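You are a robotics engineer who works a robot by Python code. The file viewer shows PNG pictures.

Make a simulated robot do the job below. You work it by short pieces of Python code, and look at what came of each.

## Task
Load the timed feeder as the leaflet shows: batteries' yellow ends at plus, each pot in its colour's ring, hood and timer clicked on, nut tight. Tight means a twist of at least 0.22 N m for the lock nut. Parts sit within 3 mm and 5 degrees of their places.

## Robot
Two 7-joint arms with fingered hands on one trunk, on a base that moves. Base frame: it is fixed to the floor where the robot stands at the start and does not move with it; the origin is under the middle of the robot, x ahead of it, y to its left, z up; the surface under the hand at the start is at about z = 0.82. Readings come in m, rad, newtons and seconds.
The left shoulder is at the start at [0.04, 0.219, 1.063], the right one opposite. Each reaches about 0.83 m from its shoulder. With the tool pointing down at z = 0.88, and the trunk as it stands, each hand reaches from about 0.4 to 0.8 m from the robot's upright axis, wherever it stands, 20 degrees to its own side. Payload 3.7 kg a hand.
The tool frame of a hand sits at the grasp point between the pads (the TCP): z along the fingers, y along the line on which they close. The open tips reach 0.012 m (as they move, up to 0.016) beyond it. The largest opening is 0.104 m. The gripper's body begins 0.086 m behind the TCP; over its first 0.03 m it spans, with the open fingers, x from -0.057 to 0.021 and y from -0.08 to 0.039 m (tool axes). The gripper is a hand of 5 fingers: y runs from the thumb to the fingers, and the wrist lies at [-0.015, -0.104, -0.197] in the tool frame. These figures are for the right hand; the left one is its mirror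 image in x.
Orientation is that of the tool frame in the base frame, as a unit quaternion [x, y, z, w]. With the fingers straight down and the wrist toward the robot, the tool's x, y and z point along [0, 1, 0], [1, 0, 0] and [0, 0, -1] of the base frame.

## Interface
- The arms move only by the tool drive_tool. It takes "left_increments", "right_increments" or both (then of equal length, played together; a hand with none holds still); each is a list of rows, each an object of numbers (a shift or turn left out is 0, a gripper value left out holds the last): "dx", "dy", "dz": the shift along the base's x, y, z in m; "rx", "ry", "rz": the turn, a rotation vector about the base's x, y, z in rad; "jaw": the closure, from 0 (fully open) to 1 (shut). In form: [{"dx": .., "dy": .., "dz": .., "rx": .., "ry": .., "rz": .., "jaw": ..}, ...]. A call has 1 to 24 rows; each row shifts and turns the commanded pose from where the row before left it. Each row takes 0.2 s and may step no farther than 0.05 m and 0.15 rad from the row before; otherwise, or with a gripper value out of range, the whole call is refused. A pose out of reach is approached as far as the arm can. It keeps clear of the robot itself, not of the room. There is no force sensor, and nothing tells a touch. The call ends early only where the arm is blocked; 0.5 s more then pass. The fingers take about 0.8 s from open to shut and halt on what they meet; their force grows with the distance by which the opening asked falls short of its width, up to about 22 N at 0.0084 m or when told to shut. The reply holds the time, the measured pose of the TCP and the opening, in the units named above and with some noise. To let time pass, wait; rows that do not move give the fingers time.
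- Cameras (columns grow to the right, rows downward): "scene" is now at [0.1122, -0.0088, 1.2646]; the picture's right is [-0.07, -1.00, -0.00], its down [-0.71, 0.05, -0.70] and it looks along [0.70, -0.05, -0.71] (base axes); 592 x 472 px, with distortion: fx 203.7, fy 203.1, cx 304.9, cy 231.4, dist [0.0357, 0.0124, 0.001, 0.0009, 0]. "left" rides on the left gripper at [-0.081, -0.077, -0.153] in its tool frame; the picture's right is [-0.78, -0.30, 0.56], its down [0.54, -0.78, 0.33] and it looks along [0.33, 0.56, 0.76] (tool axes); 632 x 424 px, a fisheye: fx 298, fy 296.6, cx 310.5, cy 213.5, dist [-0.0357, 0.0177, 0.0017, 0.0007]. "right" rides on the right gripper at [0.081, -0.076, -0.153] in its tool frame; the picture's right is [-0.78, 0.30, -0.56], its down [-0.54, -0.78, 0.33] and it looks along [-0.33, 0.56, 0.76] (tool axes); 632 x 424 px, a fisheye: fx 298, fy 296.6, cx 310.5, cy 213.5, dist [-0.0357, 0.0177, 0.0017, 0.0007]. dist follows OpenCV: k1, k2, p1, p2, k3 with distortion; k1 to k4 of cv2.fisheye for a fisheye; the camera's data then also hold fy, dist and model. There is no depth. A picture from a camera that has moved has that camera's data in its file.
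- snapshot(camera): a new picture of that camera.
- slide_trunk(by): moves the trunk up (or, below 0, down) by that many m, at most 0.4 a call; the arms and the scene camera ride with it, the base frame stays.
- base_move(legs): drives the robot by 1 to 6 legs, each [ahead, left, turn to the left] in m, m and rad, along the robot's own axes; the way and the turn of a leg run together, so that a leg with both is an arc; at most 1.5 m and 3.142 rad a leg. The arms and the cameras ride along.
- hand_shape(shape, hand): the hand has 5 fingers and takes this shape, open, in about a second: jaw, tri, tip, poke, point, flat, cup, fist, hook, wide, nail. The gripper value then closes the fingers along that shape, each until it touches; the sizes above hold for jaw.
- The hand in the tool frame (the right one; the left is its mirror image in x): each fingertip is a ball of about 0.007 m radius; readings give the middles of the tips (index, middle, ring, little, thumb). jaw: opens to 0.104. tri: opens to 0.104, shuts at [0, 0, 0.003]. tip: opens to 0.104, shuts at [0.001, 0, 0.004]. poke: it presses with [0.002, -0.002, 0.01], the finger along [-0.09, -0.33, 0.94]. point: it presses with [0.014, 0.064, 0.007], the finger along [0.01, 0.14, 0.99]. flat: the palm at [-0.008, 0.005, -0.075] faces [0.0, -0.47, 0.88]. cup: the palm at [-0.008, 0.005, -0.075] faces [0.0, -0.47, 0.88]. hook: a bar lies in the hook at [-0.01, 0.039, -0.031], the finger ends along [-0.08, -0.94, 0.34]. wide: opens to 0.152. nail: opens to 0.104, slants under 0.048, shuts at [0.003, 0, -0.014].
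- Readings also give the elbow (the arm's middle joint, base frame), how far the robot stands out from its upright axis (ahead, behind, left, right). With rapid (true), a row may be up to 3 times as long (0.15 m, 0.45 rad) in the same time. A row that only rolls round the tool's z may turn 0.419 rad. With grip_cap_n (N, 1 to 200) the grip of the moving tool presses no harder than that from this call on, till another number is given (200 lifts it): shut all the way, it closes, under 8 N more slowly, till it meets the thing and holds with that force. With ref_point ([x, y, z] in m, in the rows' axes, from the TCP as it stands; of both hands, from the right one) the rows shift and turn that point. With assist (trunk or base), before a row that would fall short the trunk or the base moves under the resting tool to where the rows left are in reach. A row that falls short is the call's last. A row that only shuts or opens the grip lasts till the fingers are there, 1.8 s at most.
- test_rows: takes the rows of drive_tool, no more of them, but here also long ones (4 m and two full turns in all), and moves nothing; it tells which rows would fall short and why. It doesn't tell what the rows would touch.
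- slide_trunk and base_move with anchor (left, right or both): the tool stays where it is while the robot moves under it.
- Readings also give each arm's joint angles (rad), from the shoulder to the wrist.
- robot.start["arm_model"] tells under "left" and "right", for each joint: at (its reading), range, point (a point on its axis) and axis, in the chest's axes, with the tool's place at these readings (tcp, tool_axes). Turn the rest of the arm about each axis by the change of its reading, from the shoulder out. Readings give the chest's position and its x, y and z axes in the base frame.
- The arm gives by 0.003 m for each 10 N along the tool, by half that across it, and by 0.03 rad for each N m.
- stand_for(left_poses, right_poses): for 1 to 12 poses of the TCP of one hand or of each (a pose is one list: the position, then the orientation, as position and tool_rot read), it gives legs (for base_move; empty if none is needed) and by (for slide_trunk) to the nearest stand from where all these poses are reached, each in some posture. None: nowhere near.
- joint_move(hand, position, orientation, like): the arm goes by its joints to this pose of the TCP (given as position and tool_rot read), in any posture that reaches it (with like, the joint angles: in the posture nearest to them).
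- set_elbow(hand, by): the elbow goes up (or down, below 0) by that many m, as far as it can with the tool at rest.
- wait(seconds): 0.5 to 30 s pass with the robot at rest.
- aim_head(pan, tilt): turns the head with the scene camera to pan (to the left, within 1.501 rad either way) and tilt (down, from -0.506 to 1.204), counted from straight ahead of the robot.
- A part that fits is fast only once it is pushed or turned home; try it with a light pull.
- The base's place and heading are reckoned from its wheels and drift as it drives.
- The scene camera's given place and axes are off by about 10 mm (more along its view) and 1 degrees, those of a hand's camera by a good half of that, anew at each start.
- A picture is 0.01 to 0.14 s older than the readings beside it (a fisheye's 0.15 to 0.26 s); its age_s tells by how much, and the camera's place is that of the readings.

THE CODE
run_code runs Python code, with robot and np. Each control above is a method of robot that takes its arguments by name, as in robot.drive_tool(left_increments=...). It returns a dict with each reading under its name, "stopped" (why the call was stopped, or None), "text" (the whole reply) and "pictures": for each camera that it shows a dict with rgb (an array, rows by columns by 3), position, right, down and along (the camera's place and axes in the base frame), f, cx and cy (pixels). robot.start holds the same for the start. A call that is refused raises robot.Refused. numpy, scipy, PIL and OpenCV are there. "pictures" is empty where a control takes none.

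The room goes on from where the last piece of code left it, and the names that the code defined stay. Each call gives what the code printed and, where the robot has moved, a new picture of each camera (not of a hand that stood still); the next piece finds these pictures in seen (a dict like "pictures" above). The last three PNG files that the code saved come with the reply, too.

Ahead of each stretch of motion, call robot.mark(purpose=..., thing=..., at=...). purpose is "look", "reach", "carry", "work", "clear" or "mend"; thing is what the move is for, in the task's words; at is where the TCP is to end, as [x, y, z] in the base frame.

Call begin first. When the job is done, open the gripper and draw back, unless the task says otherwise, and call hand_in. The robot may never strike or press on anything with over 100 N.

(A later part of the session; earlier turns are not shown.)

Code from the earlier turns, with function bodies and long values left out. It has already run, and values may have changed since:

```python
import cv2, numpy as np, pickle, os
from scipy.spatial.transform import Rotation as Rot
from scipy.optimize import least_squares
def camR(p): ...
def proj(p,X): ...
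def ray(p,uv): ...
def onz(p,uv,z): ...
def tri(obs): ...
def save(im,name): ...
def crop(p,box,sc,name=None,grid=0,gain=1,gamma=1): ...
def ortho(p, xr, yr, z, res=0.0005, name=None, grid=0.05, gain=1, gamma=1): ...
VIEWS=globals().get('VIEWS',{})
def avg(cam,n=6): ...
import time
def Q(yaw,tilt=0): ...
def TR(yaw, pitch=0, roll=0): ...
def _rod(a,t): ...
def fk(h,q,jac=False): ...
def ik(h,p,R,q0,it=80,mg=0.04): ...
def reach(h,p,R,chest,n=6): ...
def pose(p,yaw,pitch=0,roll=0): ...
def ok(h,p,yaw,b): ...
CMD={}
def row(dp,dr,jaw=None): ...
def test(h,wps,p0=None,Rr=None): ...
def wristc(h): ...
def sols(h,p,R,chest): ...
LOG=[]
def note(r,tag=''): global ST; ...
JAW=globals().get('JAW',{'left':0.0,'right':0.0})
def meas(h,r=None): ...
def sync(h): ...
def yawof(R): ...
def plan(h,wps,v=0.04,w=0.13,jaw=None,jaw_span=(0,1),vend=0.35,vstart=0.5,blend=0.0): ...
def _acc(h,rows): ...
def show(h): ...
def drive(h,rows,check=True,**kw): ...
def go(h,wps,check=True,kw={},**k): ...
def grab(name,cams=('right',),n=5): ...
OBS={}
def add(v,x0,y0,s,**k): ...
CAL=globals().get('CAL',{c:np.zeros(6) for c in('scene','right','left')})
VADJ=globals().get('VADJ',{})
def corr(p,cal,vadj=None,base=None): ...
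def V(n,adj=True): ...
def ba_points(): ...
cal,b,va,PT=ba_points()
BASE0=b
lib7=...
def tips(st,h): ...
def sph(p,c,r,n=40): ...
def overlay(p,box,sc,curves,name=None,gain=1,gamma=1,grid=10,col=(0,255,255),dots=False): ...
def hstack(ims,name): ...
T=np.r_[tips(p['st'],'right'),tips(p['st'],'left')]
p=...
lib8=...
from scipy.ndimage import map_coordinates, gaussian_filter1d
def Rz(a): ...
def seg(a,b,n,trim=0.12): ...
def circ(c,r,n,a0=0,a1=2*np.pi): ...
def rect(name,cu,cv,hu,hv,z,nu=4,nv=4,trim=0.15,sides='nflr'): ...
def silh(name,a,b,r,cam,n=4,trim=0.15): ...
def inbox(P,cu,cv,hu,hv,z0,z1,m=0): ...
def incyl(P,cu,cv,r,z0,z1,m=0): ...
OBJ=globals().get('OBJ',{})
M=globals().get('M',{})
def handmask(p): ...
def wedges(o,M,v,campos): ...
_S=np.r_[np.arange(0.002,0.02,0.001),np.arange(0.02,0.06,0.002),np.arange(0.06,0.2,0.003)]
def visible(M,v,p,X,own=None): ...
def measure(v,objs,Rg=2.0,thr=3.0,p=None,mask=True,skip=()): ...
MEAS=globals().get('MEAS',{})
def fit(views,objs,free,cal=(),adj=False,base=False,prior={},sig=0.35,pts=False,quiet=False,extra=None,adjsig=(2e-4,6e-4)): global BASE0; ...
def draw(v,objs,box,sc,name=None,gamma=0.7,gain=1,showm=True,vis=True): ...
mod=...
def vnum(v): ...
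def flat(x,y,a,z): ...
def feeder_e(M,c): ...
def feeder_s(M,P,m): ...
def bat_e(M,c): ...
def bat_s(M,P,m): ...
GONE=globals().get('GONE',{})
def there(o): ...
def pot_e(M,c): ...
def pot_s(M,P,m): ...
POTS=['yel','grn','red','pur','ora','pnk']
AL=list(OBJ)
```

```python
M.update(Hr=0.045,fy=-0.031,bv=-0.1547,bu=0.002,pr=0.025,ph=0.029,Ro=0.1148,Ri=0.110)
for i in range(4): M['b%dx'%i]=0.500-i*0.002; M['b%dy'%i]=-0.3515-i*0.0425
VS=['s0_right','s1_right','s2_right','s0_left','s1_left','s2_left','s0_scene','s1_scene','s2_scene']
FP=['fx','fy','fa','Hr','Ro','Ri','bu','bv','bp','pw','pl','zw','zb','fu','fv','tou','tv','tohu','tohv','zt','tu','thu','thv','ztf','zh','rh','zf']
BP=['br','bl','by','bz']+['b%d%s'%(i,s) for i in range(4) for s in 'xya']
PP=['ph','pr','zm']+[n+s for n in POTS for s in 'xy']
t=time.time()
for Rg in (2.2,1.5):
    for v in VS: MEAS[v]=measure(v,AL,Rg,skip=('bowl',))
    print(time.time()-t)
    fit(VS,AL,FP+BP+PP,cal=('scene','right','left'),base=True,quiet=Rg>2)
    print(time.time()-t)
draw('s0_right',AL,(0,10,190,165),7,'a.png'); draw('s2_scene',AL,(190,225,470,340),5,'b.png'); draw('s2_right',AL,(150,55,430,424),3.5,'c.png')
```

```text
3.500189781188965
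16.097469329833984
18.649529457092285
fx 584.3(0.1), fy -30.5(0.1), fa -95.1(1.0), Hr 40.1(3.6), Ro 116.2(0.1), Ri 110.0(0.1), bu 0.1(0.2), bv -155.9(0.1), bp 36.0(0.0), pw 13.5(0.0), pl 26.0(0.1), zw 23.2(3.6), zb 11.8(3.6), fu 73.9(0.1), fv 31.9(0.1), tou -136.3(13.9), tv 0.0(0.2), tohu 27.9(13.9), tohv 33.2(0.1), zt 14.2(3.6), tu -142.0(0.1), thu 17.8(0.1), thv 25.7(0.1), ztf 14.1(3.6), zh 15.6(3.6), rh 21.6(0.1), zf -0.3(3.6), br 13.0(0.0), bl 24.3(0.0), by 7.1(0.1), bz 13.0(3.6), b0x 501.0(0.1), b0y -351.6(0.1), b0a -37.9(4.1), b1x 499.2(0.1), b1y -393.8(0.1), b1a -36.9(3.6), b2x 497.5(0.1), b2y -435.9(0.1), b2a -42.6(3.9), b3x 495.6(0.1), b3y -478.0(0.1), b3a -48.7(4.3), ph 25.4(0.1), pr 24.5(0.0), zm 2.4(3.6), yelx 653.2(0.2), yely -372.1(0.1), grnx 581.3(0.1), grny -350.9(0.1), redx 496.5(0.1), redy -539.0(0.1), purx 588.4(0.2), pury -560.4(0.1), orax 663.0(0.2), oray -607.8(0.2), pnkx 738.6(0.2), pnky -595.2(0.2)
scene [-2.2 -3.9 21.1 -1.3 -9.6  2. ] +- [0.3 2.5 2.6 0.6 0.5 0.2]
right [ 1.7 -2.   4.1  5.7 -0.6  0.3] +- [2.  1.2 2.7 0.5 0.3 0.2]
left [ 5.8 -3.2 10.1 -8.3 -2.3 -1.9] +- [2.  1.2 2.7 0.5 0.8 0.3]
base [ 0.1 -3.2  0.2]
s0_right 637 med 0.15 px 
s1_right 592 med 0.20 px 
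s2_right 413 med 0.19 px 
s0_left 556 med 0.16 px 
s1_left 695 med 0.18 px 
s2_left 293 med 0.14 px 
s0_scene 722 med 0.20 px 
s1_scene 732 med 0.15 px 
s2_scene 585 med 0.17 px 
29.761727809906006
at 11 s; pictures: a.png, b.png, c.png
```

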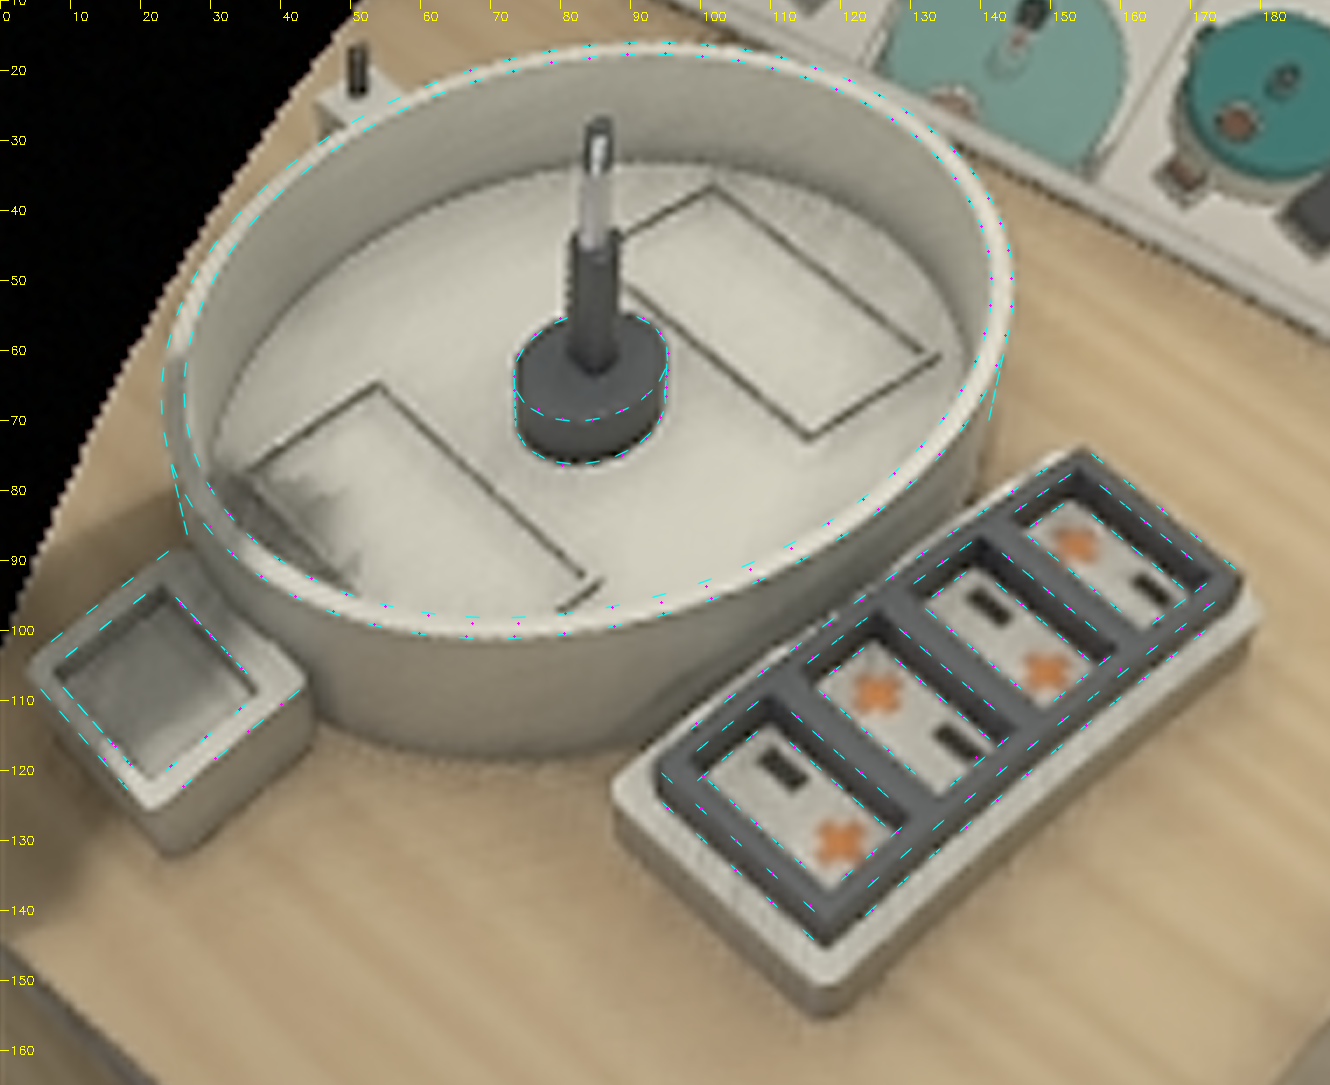

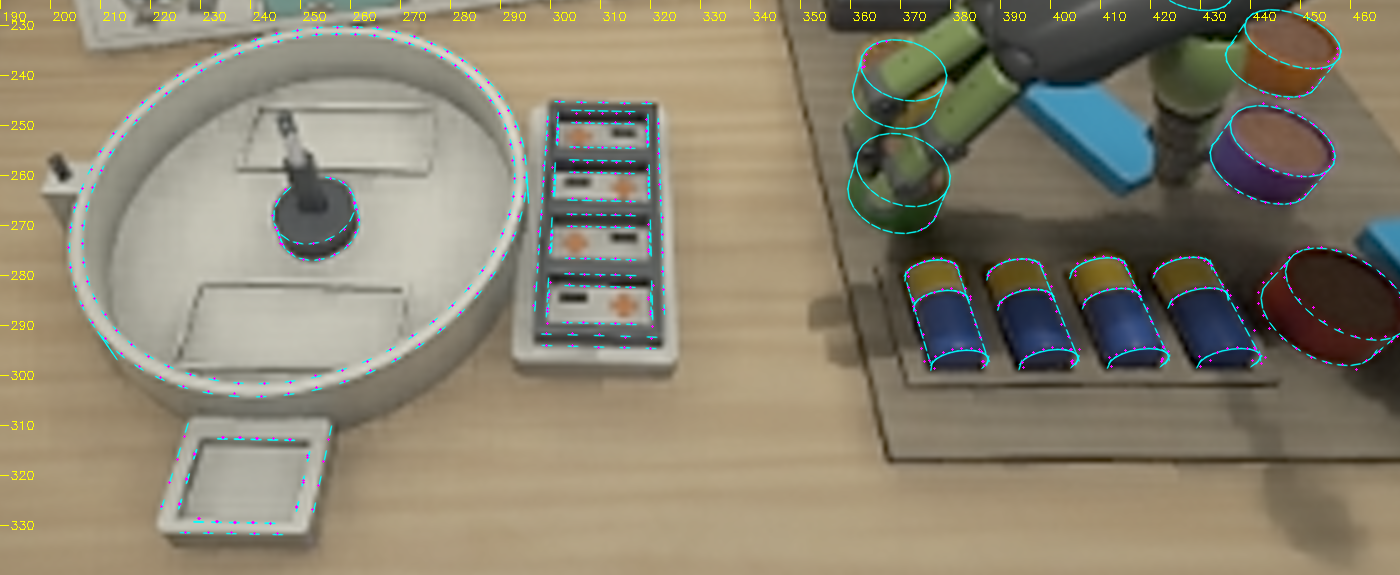

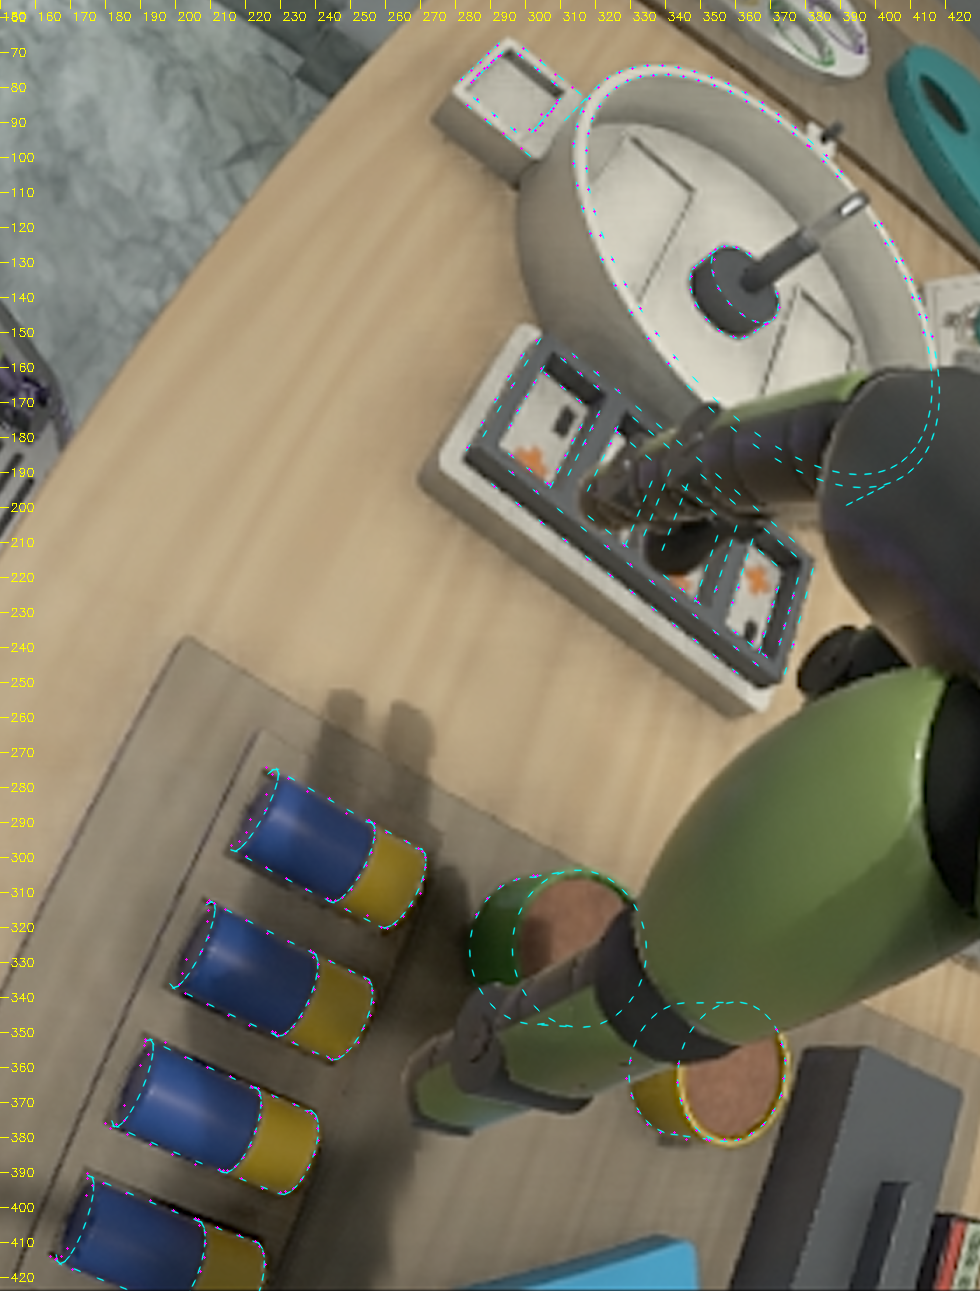

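```python
lib9=r'''
MS=globals().get('MS',{'left':[],'right':[]})
def addms(h,p,st):
    q,R=meas(h,st); MS[h].append((R.inv().apply(p['position']-q),R.inv()*Rot.from_matrix(camR(p).T)))
def mount(h): return np.mean([a for a,b in MS[h]],0),Rot.concatenate([b for a,b in MS[h]]).mean()
def toolof(p,h=None):
    h=h or p['cam']; t,Rm=mount(h); R=Rot.from_matrix(camR(p).T)*Rm.inv(); return p['position']-R.apply(t),R
LAST=globals().get('LAST',{})
def note(r,tag=''):
    global ST
    ST=r; LOG.append((tag,{k:v for k,v in r.items() if k!='pictures'}))
    for h in('left','right'):
        if h in r.get('pictures',{}): addms(h,r['pictures'][h],r); LAST[h]=r['pictures'][h]
    if r.get('stopped'): print('STOPPED',r['stopped'])
def true(h):
    return toolof(robot.snapshot(camera=h)['pictures'][h],h)
def show(h):
    p,R=true(h); pc,Rc=CMD[h]
    print(h,'t',ST['t'],'pos',np.round(p,4),'yaw %.1f'%yawof(R),'err mm',np.round((p-pc)*1000,1),'rot mrad',np.round((R*Rc.inv()).as_rotvec()*1000),'open',ST[h+'_opening'],'q',np.round(ST[h+'_joint angles'],2))
def tips(st,h,p=None):
    q,R=meas(h,st) if p is None else toolof(p,h); return q+R.apply(np.array(st[h+'_fingertips']))
def J(w): return float(np.clip(1-w/0.104,0,1))
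def ft(h): print('tips',np.round(np.array(ST[h+'_fingertips'])*1000,1).tolist())
'''
exec(lib9)
for v in VS:
    if VIEWS[v]['cam']!='scene': addms(VIEWS[v]['cam'],VIEWS[v],VIEWS[v]['st'])
show('right')
robot.mark(purpose='reach',thing='battery',at=[0.5005,-0.3516,0.852])
r=go('right',[((0.5005,-0.3516,0.885),TR(87.8))],v=0.025,jaw=J(0.031),jaw_span=(0,0.8)); ft('right')
grab('s3',('right','scene'))
for v in ('s3_right','s3_scene'): MEAS[v]=measure(v,AL,2.0,skip=('bowl',))
p=V('s3_right'); T=tips(p['st'],'right',VIEWS['s3_right'])
c=draw('s3_right',AL,(200,180,420,400),5)
save(c,'a.png'); overlay(p,(250,220,370,340),9,[sph(p,t,0.007) for t in T],'b.png',gamma=0.6)
```

```text
right t 11.0 pos [ 0.4946 -0.3502  0.9694] yaw 87.9 err mm [-0.4 -0.2 -0.6] rot mrad [-3. -0. -1.] open 0.102 q [ 1.34  1.17 -1.13  2.05  1.99 -1.3  -0.68]
right t 12.4 pos [ 0.4998 -0.3514  0.8838] yaw 88.0 err mm [-0.7  0.2 -1.2] rot mrad [-1.  1.  3.] open 0.0328 q [ 1.15  1.18 -1.2   2.03  1.87 -1.15 -0.8 ]
tips [[9.3, 22.5, 3.9], [-8.6, 22.5, 3.8], [-25.6, -6.8, -54.9], [-36.2, -9.3, -61.4], [-0.5, -26.2, 3.1]]
at 12 s; pictures: scene, right, a.png, b.png
```

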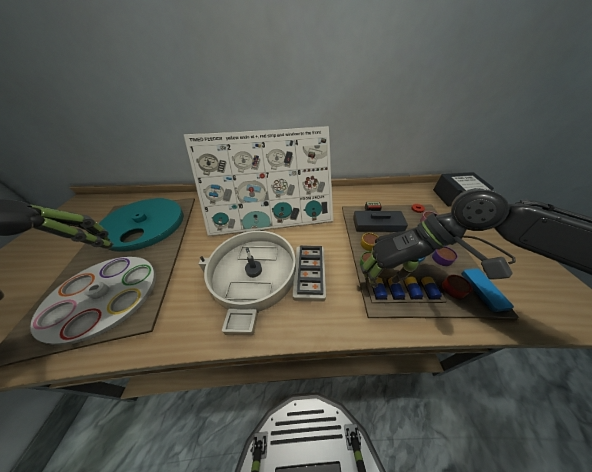

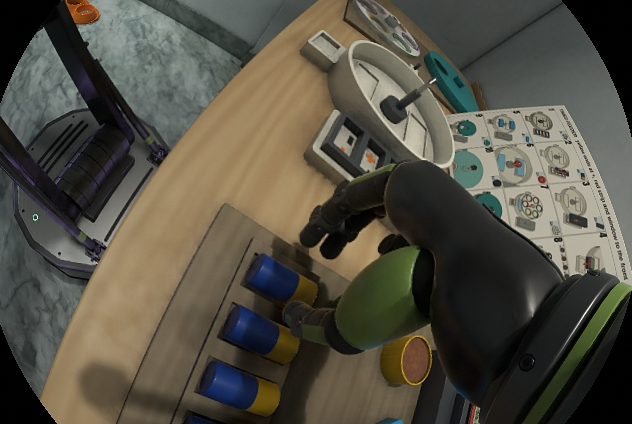

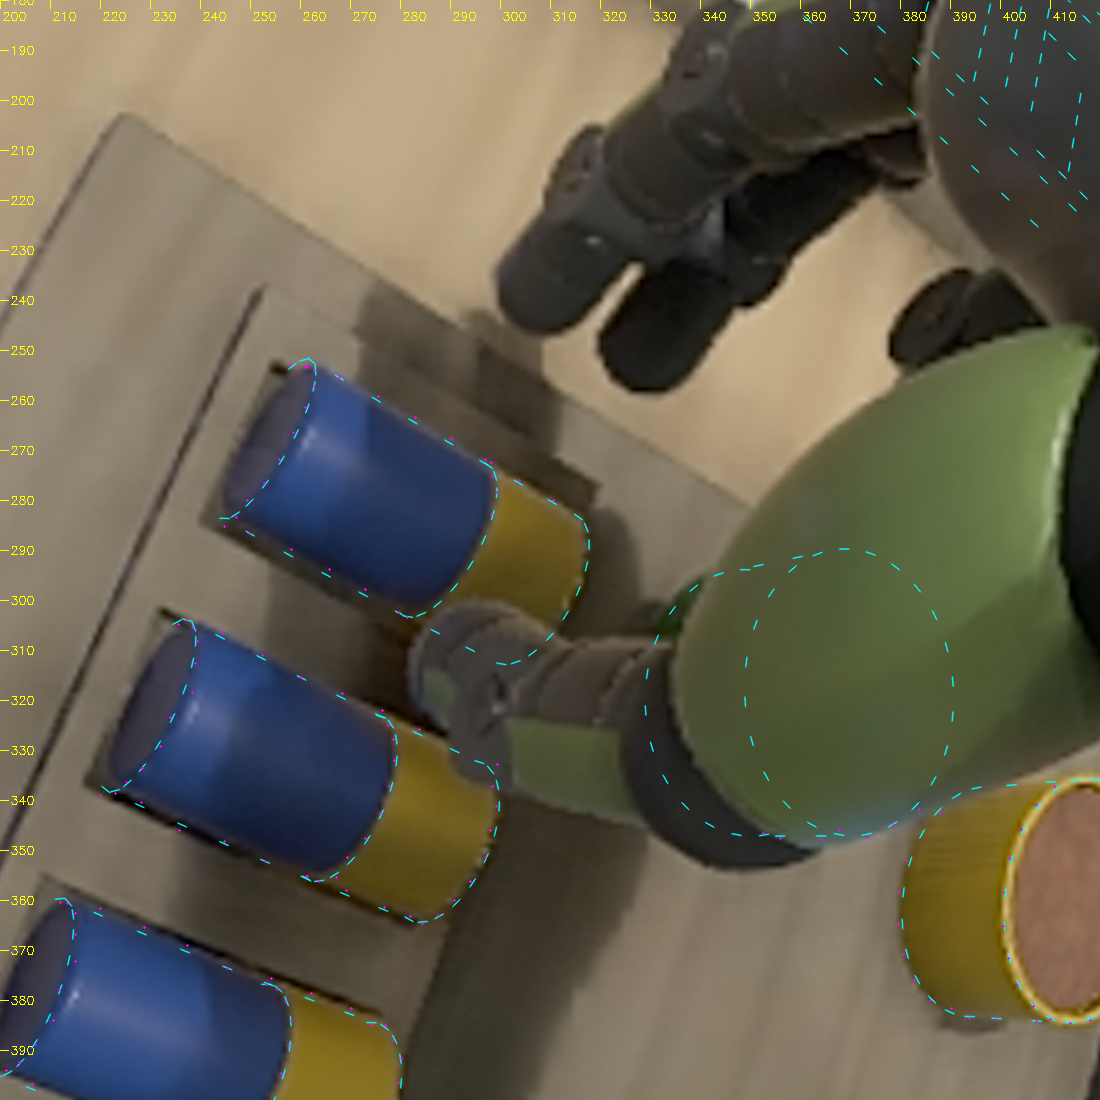

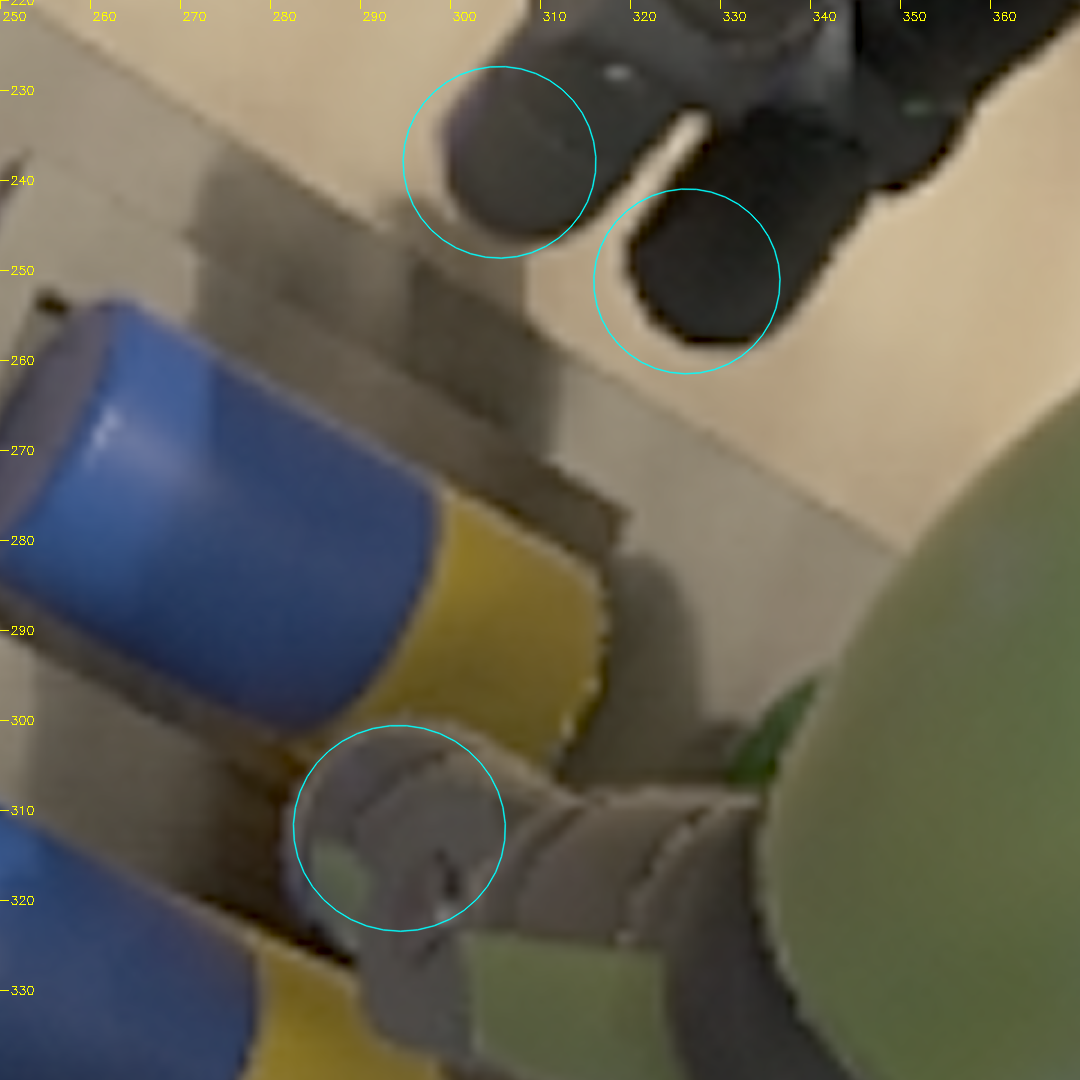

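```python
def fw(u,v,z=0): return np.array([M['fx'],M['fy'],M['z0']])+Rz(M['fa'])@np.array([u,v,z])
def grip(h,cap,n=1):
    r=robot.drive_tool(**{h+'_increments':[{'jaw':1.0}]*n},grip_cap_n=cap); note(r,'grip'); JAW[h]=1.0; show(h); ft(h); return r
r=go('right',[((0.5012,-0.3507,0.853),TR(87.7))],v=0.012,jaw=J(0.027),jaw_span=(0,0.4)); ft('right')
grab('s4',('right',),3)
grip('right',8)
grab('s5',('right',),3)
p=V('s5_right'); T=tips(p['st'],'right',VIEWS['s5_right'])
hstack([draw('s4_right',AL,(240,220,380,360),5),draw('s5_right',AL,(240,220,380,360),5)],'a.png')
```

```text
right t 13.7 pos [ 0.5025 -0.3515  0.8537] yaw 88.0 err mm [ 1.3 -0.8  0.7] rot mrad [-4. -1.  6.] open 0.0248 q [ 1.12  1.17 -1.26  2.    1.83 -1.08 -0.85]
tips [[9.0, 19.8, 4.6], [-9.1, 20.8, 3.8], [-25.2, -7.2, -55.8], [-35.8, -7.8, -62.1], [-0.1, -21.1, 2.8]]
right t 14.8 pos [ 0.5026 -0.3515  0.8538] yaw 88.0 err mm [ 1.4 -0.8  0.8] rot mrad [-4. -1.  5.] open 0.0181 q [ 1.12  1.17 -1.26  2.    1.83 -1.08 -0.85]
tips [[9.0, 16.2, 3.9], [-8.3, 17.3, 3.7], [-24.7, -6.6, -59.7], [-36.6, -6.6, -66.1], [-0.5, -16.6, 3.8]]
at 15 s; pictures: scene, right, a.png
```

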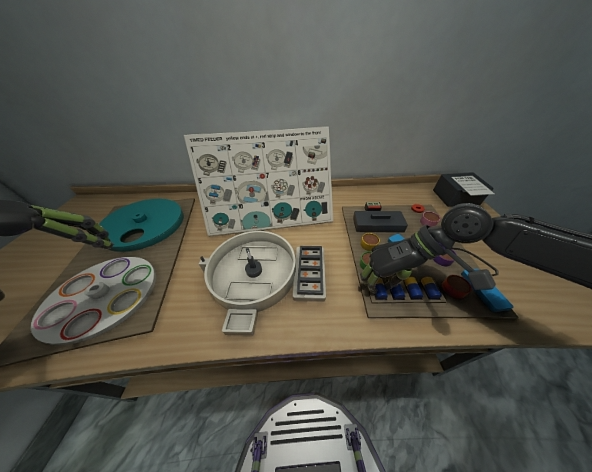

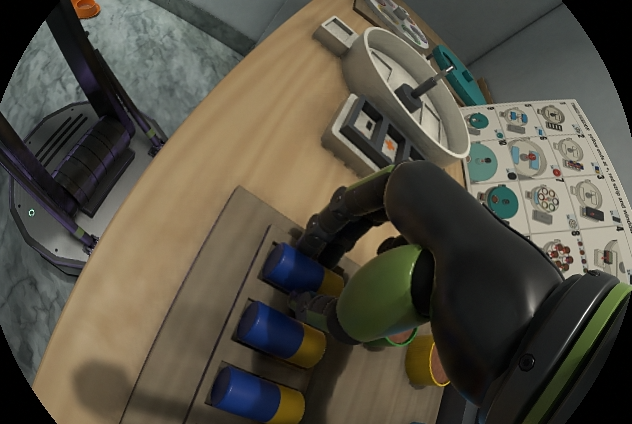

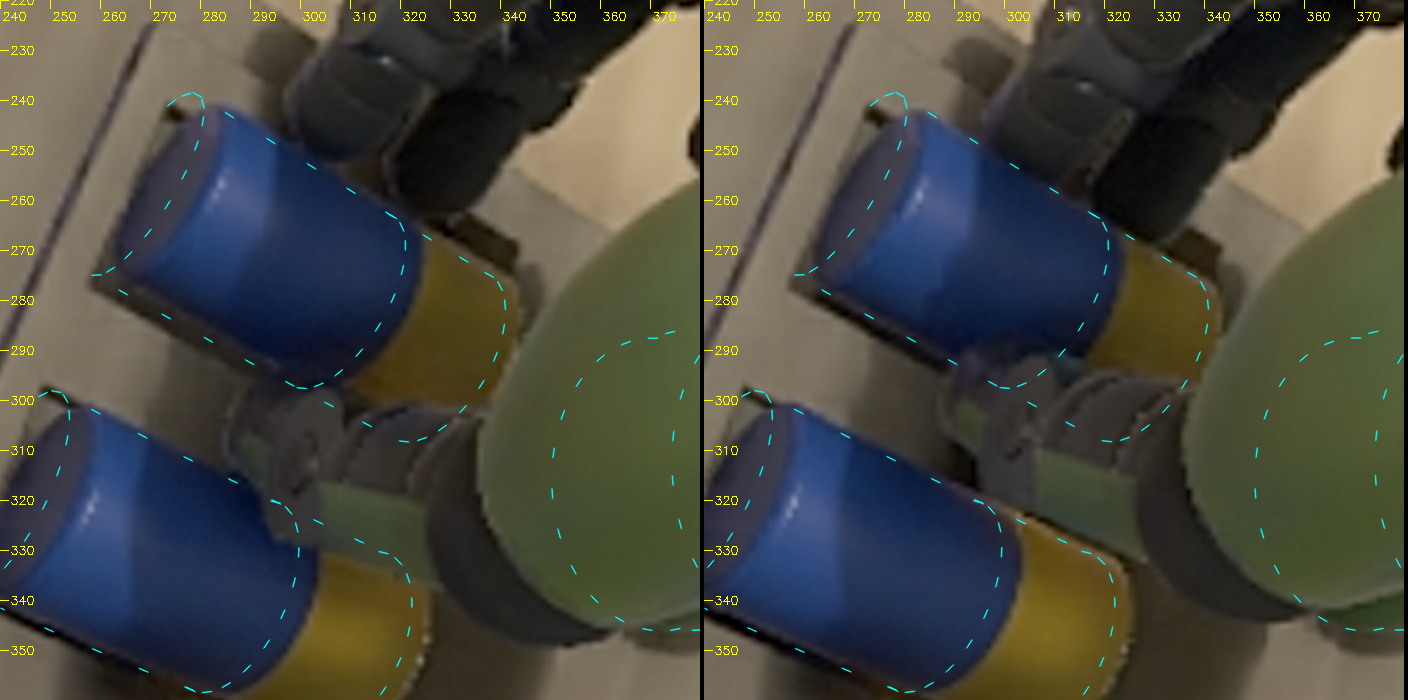

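```python
ST_=['feeder','bat1','bat2','bat3']+POTS
def reg(v,objs,Rs=(4,2,1.2),quiet=True,sig=(2e-3,6e-3),skip=('bowl',)):
    for Rg in Rs:
        MEAS[v]=measure(v,objs,Rg,skip=skip); fit([v],objs,[],adj=True,adjsig=sig,quiet=True)
    if not quiet: fit([v],objs,[],adj=True,adjsig=sig)
for v in ('s1_right','s2_right','s3_right','s4_right','s5_right'):
    reg(v,ST_,quiet=False)
    p=VIEWS[v]; q=corr(p,np.zeros(6),VADJ[v]); a,Ra=toolof(p); b,Rb=toolof(q); c,Rc=meas('right',p['st'])
    print('  camtool',np.round(a,4),'true',np.round(b,4),'reading',c,'rot true-cam',np.round((Rb*Ra.inv()).as_rotvec()*1000,1),'read-cam',np.round((Rc*Ra.inv()).as_rotvec()*1000,1),'yaw %.2f'%yawof(Rb), np.round(Rb.apply([0,0,1])*1000,1))
draw('s5_right',AL,(190,10,490,424),3,'a.png')
```

```text
s1_right 542 med 0.18 px [0.1 0.3 0.2 0.2 0.7 0.4]
  camtool [ 0.4899 -0.601   1.1649] true [ 0.4899 -0.6007  1.165 ] reading [ 0.4895 -0.6003  1.1655] rot true-cam [0.2 0.7 0.4] read-cam [ 1.3 -0.9  1.4] yaw 0.10 [   -3.      3.2 -1000. ]

s2_right 372 med 0.17 px [-0.6  0.2 -0.2 -0.5 -1.6 -0.3]
  camtool [ 0.4946 -0.3502  0.9694] true [ 0.4943 -0.3502  0.9693] reading [ 0.4949 -0.3492  0.9693] rot true-cam [-0.5 -1.6 -0.3] read-cam [-1.4 -1.5 -1.9] yaw 87.92 [    2.     -3.2 -1000. ]

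s3_right 363 med 0.23 px [-0.2 -0.5  0.6 -0.5 -1.4 -0.5]
  camtool [ 0.4998 -0.3514  0.8838] true [ 0.4998 -0.352   0.8845] reading [ 0.5004 -0.3518  0.8849] rot true-cam [-0.5 -1.4 -0.5] read-cam [-2.7 -2.6 -2.3] yaw 87.93 [ 7.0e-01 -1.8e+00 -1.0e+03]

s4_right 350 med 0.21 px [-2.1 -1.  -0.9  1.3  1.5 -1.4]
  camtool [ 0.5025 -0.3515  0.8537] true [ 0.5003 -0.3524  0.8528] reading [ 0.5006 -0.3519  0.8523] rot true-cam [ 1.3  1.5 -1.4] read-cam [-0.  -0.7 -3.4] yaw 87.94 [-3.0e-01 -2.7e+00 -1.0e+03]

s5_right 368 med 0.24 px [-2.2 -0.4 -1.   0.6  0.4 -1.8]
  camtool [ 0.5026 -0.3515  0.8538] true [ 0.5005 -0.352   0.8528] reading [ 0.5007 -0.3519  0.8524] rot true-cam [ 0.6  0.4 -1.8] read-cam [-0.2 -0.8 -3.2] yaw 87.90 [ 7.0e-01 -3.3e+00 -1.0e+03]
at 15 s; pictures: a.png
```

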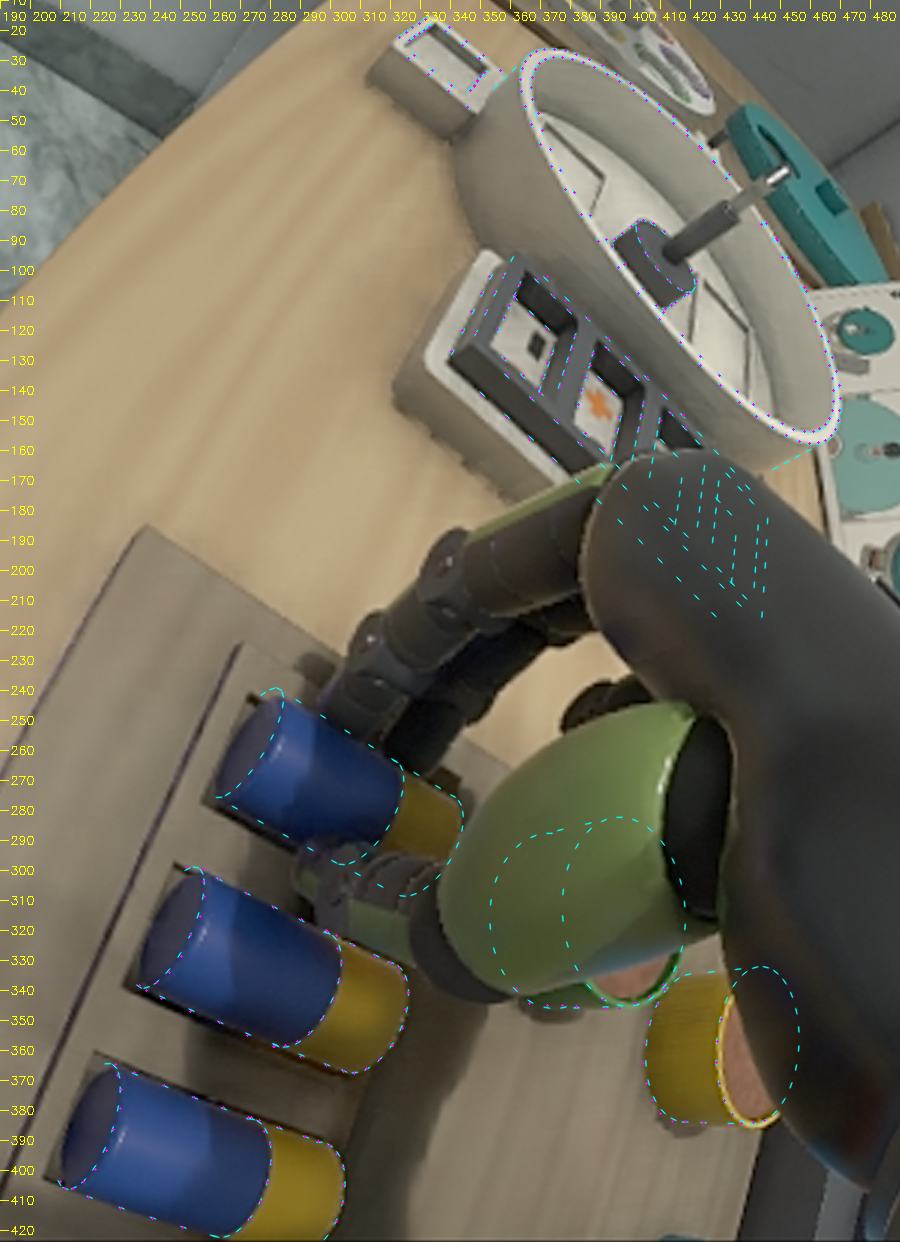

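```python
def show(h):
    p,R=meas(h); pc,Rc=CMD[h]
    print(h,'t',ST['t'],'pos',np.round(p,4),'yaw %.1f'%yawof(R),'err mm',np.round((p-pc)*1000,1),'rot mrad',np.round((R*Rc.inv()).as_rotvec()*1000),'open',ST[h+'_opening'],'q',np.round(ST[h+'_joint angles'],2))
robot.mark(purpose='carry',thing='battery',at=[float(a) for a in fw(0.018,M['bv'],0.034)])
r=go('right',[((0.503,-0.349,0.885),TR(87.7))],v=0.014); ft('right')
grab('s6',('right',),3)
hstack([crop(VIEWS['s5_right'],(240,220,380,360),5,grid=10,gamma=0.7),crop(VIEWS['s6_right'],(240,220,380,360),5,grid=10,gamma=0.7)],'a.png')
```

```text
right t 15.9 pos [ 0.503  -0.3489  0.885 ] yaw 87.8 err mm [0.  0.1 0. ] rot mrad [-4. -2.  2.] open 0.0181 q [ 1.17  1.17 -1.22  2.02  1.87 -1.14 -0.8 ]
tips [[9.0, 16.2, 3.9], [-8.3, 17.3, 3.7], [-24.9, -4.8, -65.3], [-37.4, -6.1, -69.3], [-0.5, -16.6, 3.8]]
at 16 s; pictures: scene, right, a.png
```

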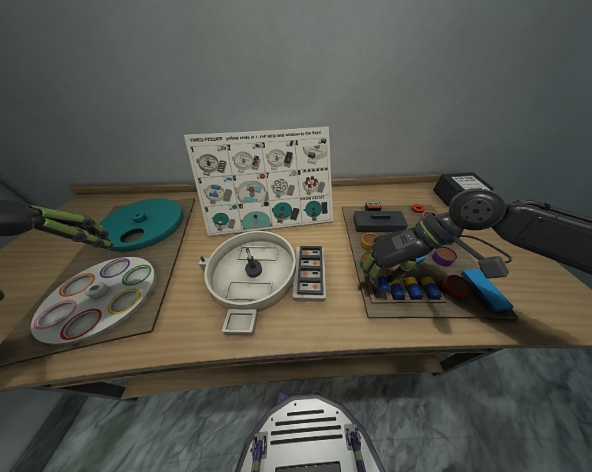

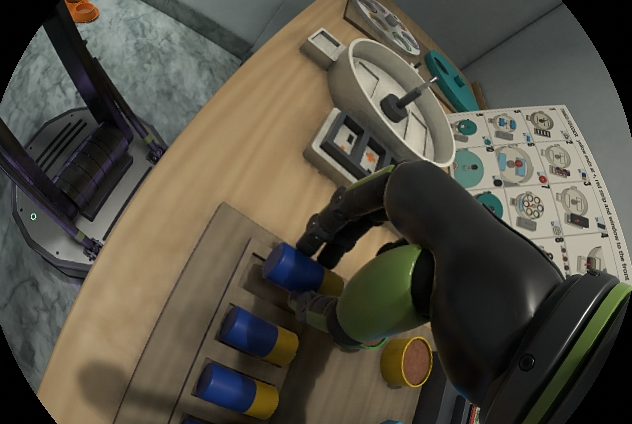

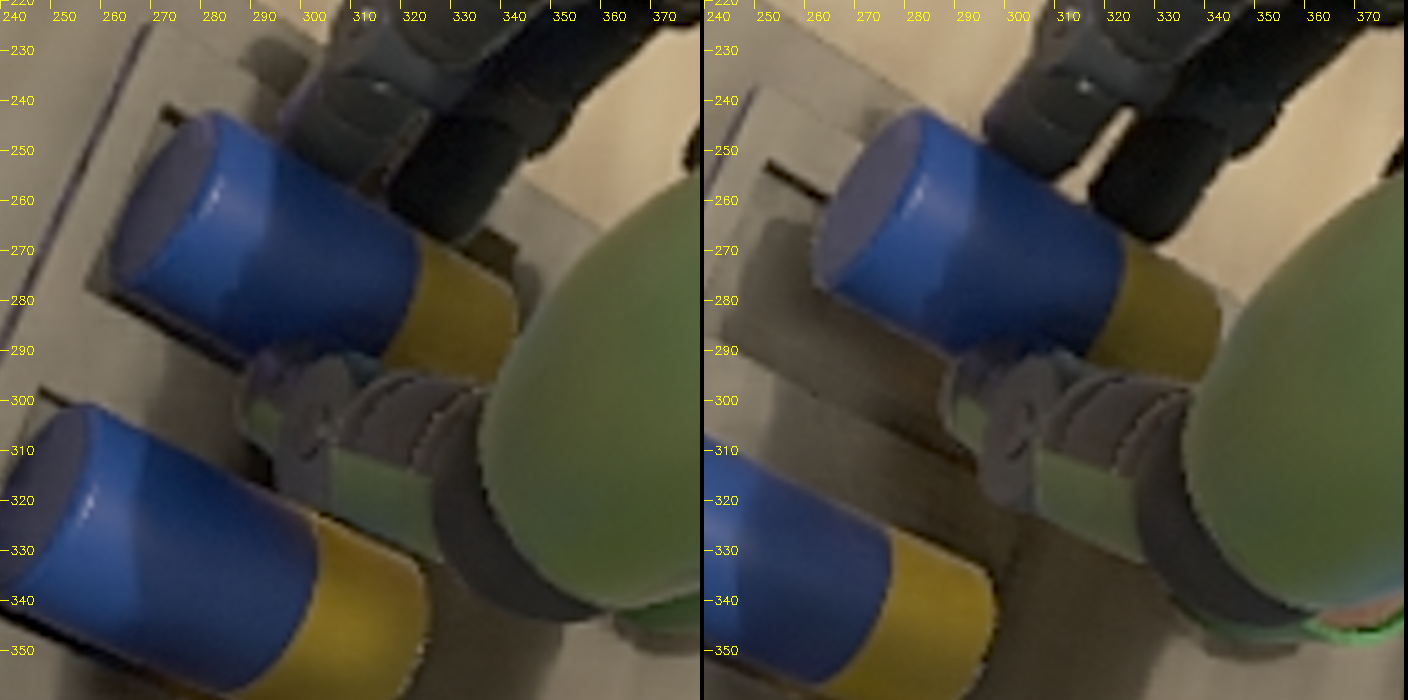

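```python
lib10=r'''
def settle_pose(p):
    # prior pose of a hand picture: mean of the picture's own pose and the tool reading
    if p['cam']=='scene' or p.get('mixed'): return
    h=p['cam']; t,Rm=mount(h); q,R=meas(h,p['st']); Rc=Rot.from_matrix(camR(p).T)
    Rn=Rot.concatenate([Rc,R*Rm]).mean([0.4,0.6]); p['raw']=(p['position'],camR(p))
    p['position']=0.4*p['position']+0.6*(q+R.apply(t)); p['right'],p['down'],p['along']=Rn.as_matrix().T; p['mixed']=True
def grab(name,cams=('right',),n=4):
    for c in cams:
        p=avg(c,n); p['st']={k:v for k,v in ST.items() if k!='pictures'}; p['cmd']=dict(CMD); settle_pose(p); VIEWS[name+'_'+c]=p; VADJ.pop(name+'_'+c,None)
def tool(stop,h='right'):
    v=stop+'_'+h
    if v in VIEWS: return toolof(corr(VIEWS[v],np.zeros(6),VADJ.get(v)),h)
    for c in('scene','left','right'):
        if stop+'_'+c in VIEWS: return meas(h,VIEWS[stop+'_'+c]['st'])
HELD=globals().get('HELD',{}); _TC={}
HP=['hx','hy','hz','hrx','hry','hrz']
def held_pose(M,v):
    s=v.split('_')[0]
    if s not in _TC: _TC[s]=tool(s,HELD['h'])
    q,R=_TC[s]; Rm=R.as_matrix()
    return q+Rm@(HELD['t']+np.array([M['hx'],M['hy'],M['hz']])),Rm@Rot.from_rotvec([M['hrx'],M['hry'],M['hrz']]).as_matrix()@HELD['R']
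def hold(o,stop,h='right'):
    t,R=OBJ[o]['pose'](M,stop+'_'+h); q,Rt=tool(stop,h)
    HELD.update(h=h,o=o,t=Rt.inv().apply(t-q),R=Rt.inv().as_matrix()@R,n0=int(stop[1:])); GONE[o]=int(stop[1:]); _TC.clear()
    for k in HP: M[k]=0.
    OBJ['held']=dict(pose=held_pose,edges=OBJ[o]['edges'],solid=OBJ[o]['solid'],views=lambda v:vnum(v)>=HELD['n0'])
    print('in hand',np.round(HELD['t']*1000,1))
def unhold(): OBJ.pop('held',None)
def inhand():
    return HELD['t']+np.array([M['hx'],M['hy'],M['hz']]),Rot.from_rotvec([M['hrx'],M['hry'],M['hrz']])*Rot.from_matrix(HELD['R'])
def tool_for(t,a):
    # tool pose that puts the held thing at t with yaw a (rad), level
    th,Rh=inhand(); R=Rot.from_rotvec([0,0,a])*Rh.inv(); return np.array(t)-R.apply(th),R
def fitheld(views,sd=(1.5,1.5,0.7,20,20,30),Rs=(4,2,1.2),skip=(),quiet=False,free=[]):
    _TC.clear(); pr={k:(0,s/1000) for k,s in zip(HP,sd)}
    for i,Rg in enumerate(Rs):
        for v in views: MEAS[v]=[m for m in MEAS.get(v,[]) if m[0]!='held']+measure(v,['held'],Rg,skip=skip)
        fit(views,['held'],HP+free,prior=pr,sig=0.6,quiet=quiet or i<len(Rs)-1)
def where(v):
    _TC.clear(); t,R=held_pose(M,v); l=Rz(M['fa']).T@(t-fw(0,0)); e=Rot.from_matrix(Rz(M['fa']).T@R)
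    print('held in feeder frame mm',np.round(l*1000,1),'yaw,pitch,roll deg',np.round(e.as_euler('ZYX',degrees=True),2)); return l,e
def STAT(): return [o for o in OBJ if o!='held']
def reg(v,objs=None,Rs=(3.5,2,1.2),quiet=False,sig=(8e-4,2e-3),skip=('bowl',)):
    objs=objs or STAT()
    for i,Rg in enumerate(Rs):
        _TC.clear(); MEAS[v]=measure(v,objs,Rg,skip=skip); fit([v],objs,[],adj=True,adjsig=sig,quiet=quiet or i<len(Rs)-1)
    _TC.clear()
'''
exec(lib10)
for v in VIEWS:
    settle_pose(VIEWS[v])
VADJ.clear()
M['bl']=0.025; M['by']=0.0078
for i in range(4): M['b%dx'%i]-=0.0005
GONE['bat0']=5
for v in ('s4_right','s5_right','s6_right'): reg(v)
hold('bat0','s5'); fitheld(['s6_right'])
slot=lambda i:(M['bu']+(i-1.5)*M['bp'],M['bv'])
tp,tR=tool_for(fw(*slot(2),M['zw']+0.013+0.007),M['fa']-np.pi/2); print(tp,yawof(tR),tR.apply([0,0,1]))
r=go('right',[((0.51,-0.335,0.90),TR(80)),(tp+[-0.005,-0.015,0.012],TR(3)),(tp,TR(yawof(tR)))],v=0.03,w=0.14,blend=0.8); ft('right')
grab('s7',('right','scene'))
reg('s7_right'); reg('s7_scene'); fitheld(['s7_right','s7_scene']); where('s7_right')
draw('s7_right',list(OBJ),(200,170,420,390),6,'a.png'); draw('s7_scene',list(OBJ),(270,220,350,310),10,'b.png')
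```

```text
s4_right 356 med 0.23 px [-0.8 -0.8  0.2  0.7  2.   0.5]

s5_right 355 med 0.24 px [-0.4 -0.5 -0.2  1.1  1.2  1.1]

s6_right 353 med 0.37 px [-1.   0.2 -1.2 -3.3  3.8 -3.1]
in hand [0.3 0.4 8.7]
hx -1.9(0.3), hy 0.0(0.4), hz 0.0(0.7), hrx -0.1(20.0), hry -12.6(10.9), hrz 3.0(13.6)
s6_right 23 med 0.26 px 
[ 0.58723954 -0.18583963  0.88295216] -5.149622682403996 [-0.00180102  0.01224013 -0.99992346]
right t 19.2 pos [ 0.5875 -0.1849  0.8827] yaw -5.4 err mm [ 0.3  0.9 -0.3] rot mrad [-1.  1. -4.] open 0.0193 q [ 1.24  0.41 -1.36  2.    0.67 -1.75  1.5 ]
tips [[9.0, 16.2, 3.9], [-8.3, 17.3, 3.7], [-25.5, -3.2, -65.8], [-37.4, -6.1, -69.3], [-0.8, -16.6, 3.1]]
<string>:21: RuntimeWarning: invalid value encountered in sqrt

s7_right 250 med 0.23 px [-0.3 -1.7  0.2  0.6  0.1 13. ]

s7_scene 332 med 0.16 px [ 0.  -0.  -0.1  0.5  0.5 -0.1]
hx -2.5(0.3), hy -0.5(0.5), hz 0.2(0.7), hrx -0.2(20.0), hry 5.9(10.4), hrz -11.0(13.5)
s7_right 21 med 0.26 px 
held in feeder frame mm [  18.9 -156.7   43.2] yaw,pitch,roll deg [-88.63   0.3    0.09]
at 19 s; pictures: scene, right, a.png, b.png
```

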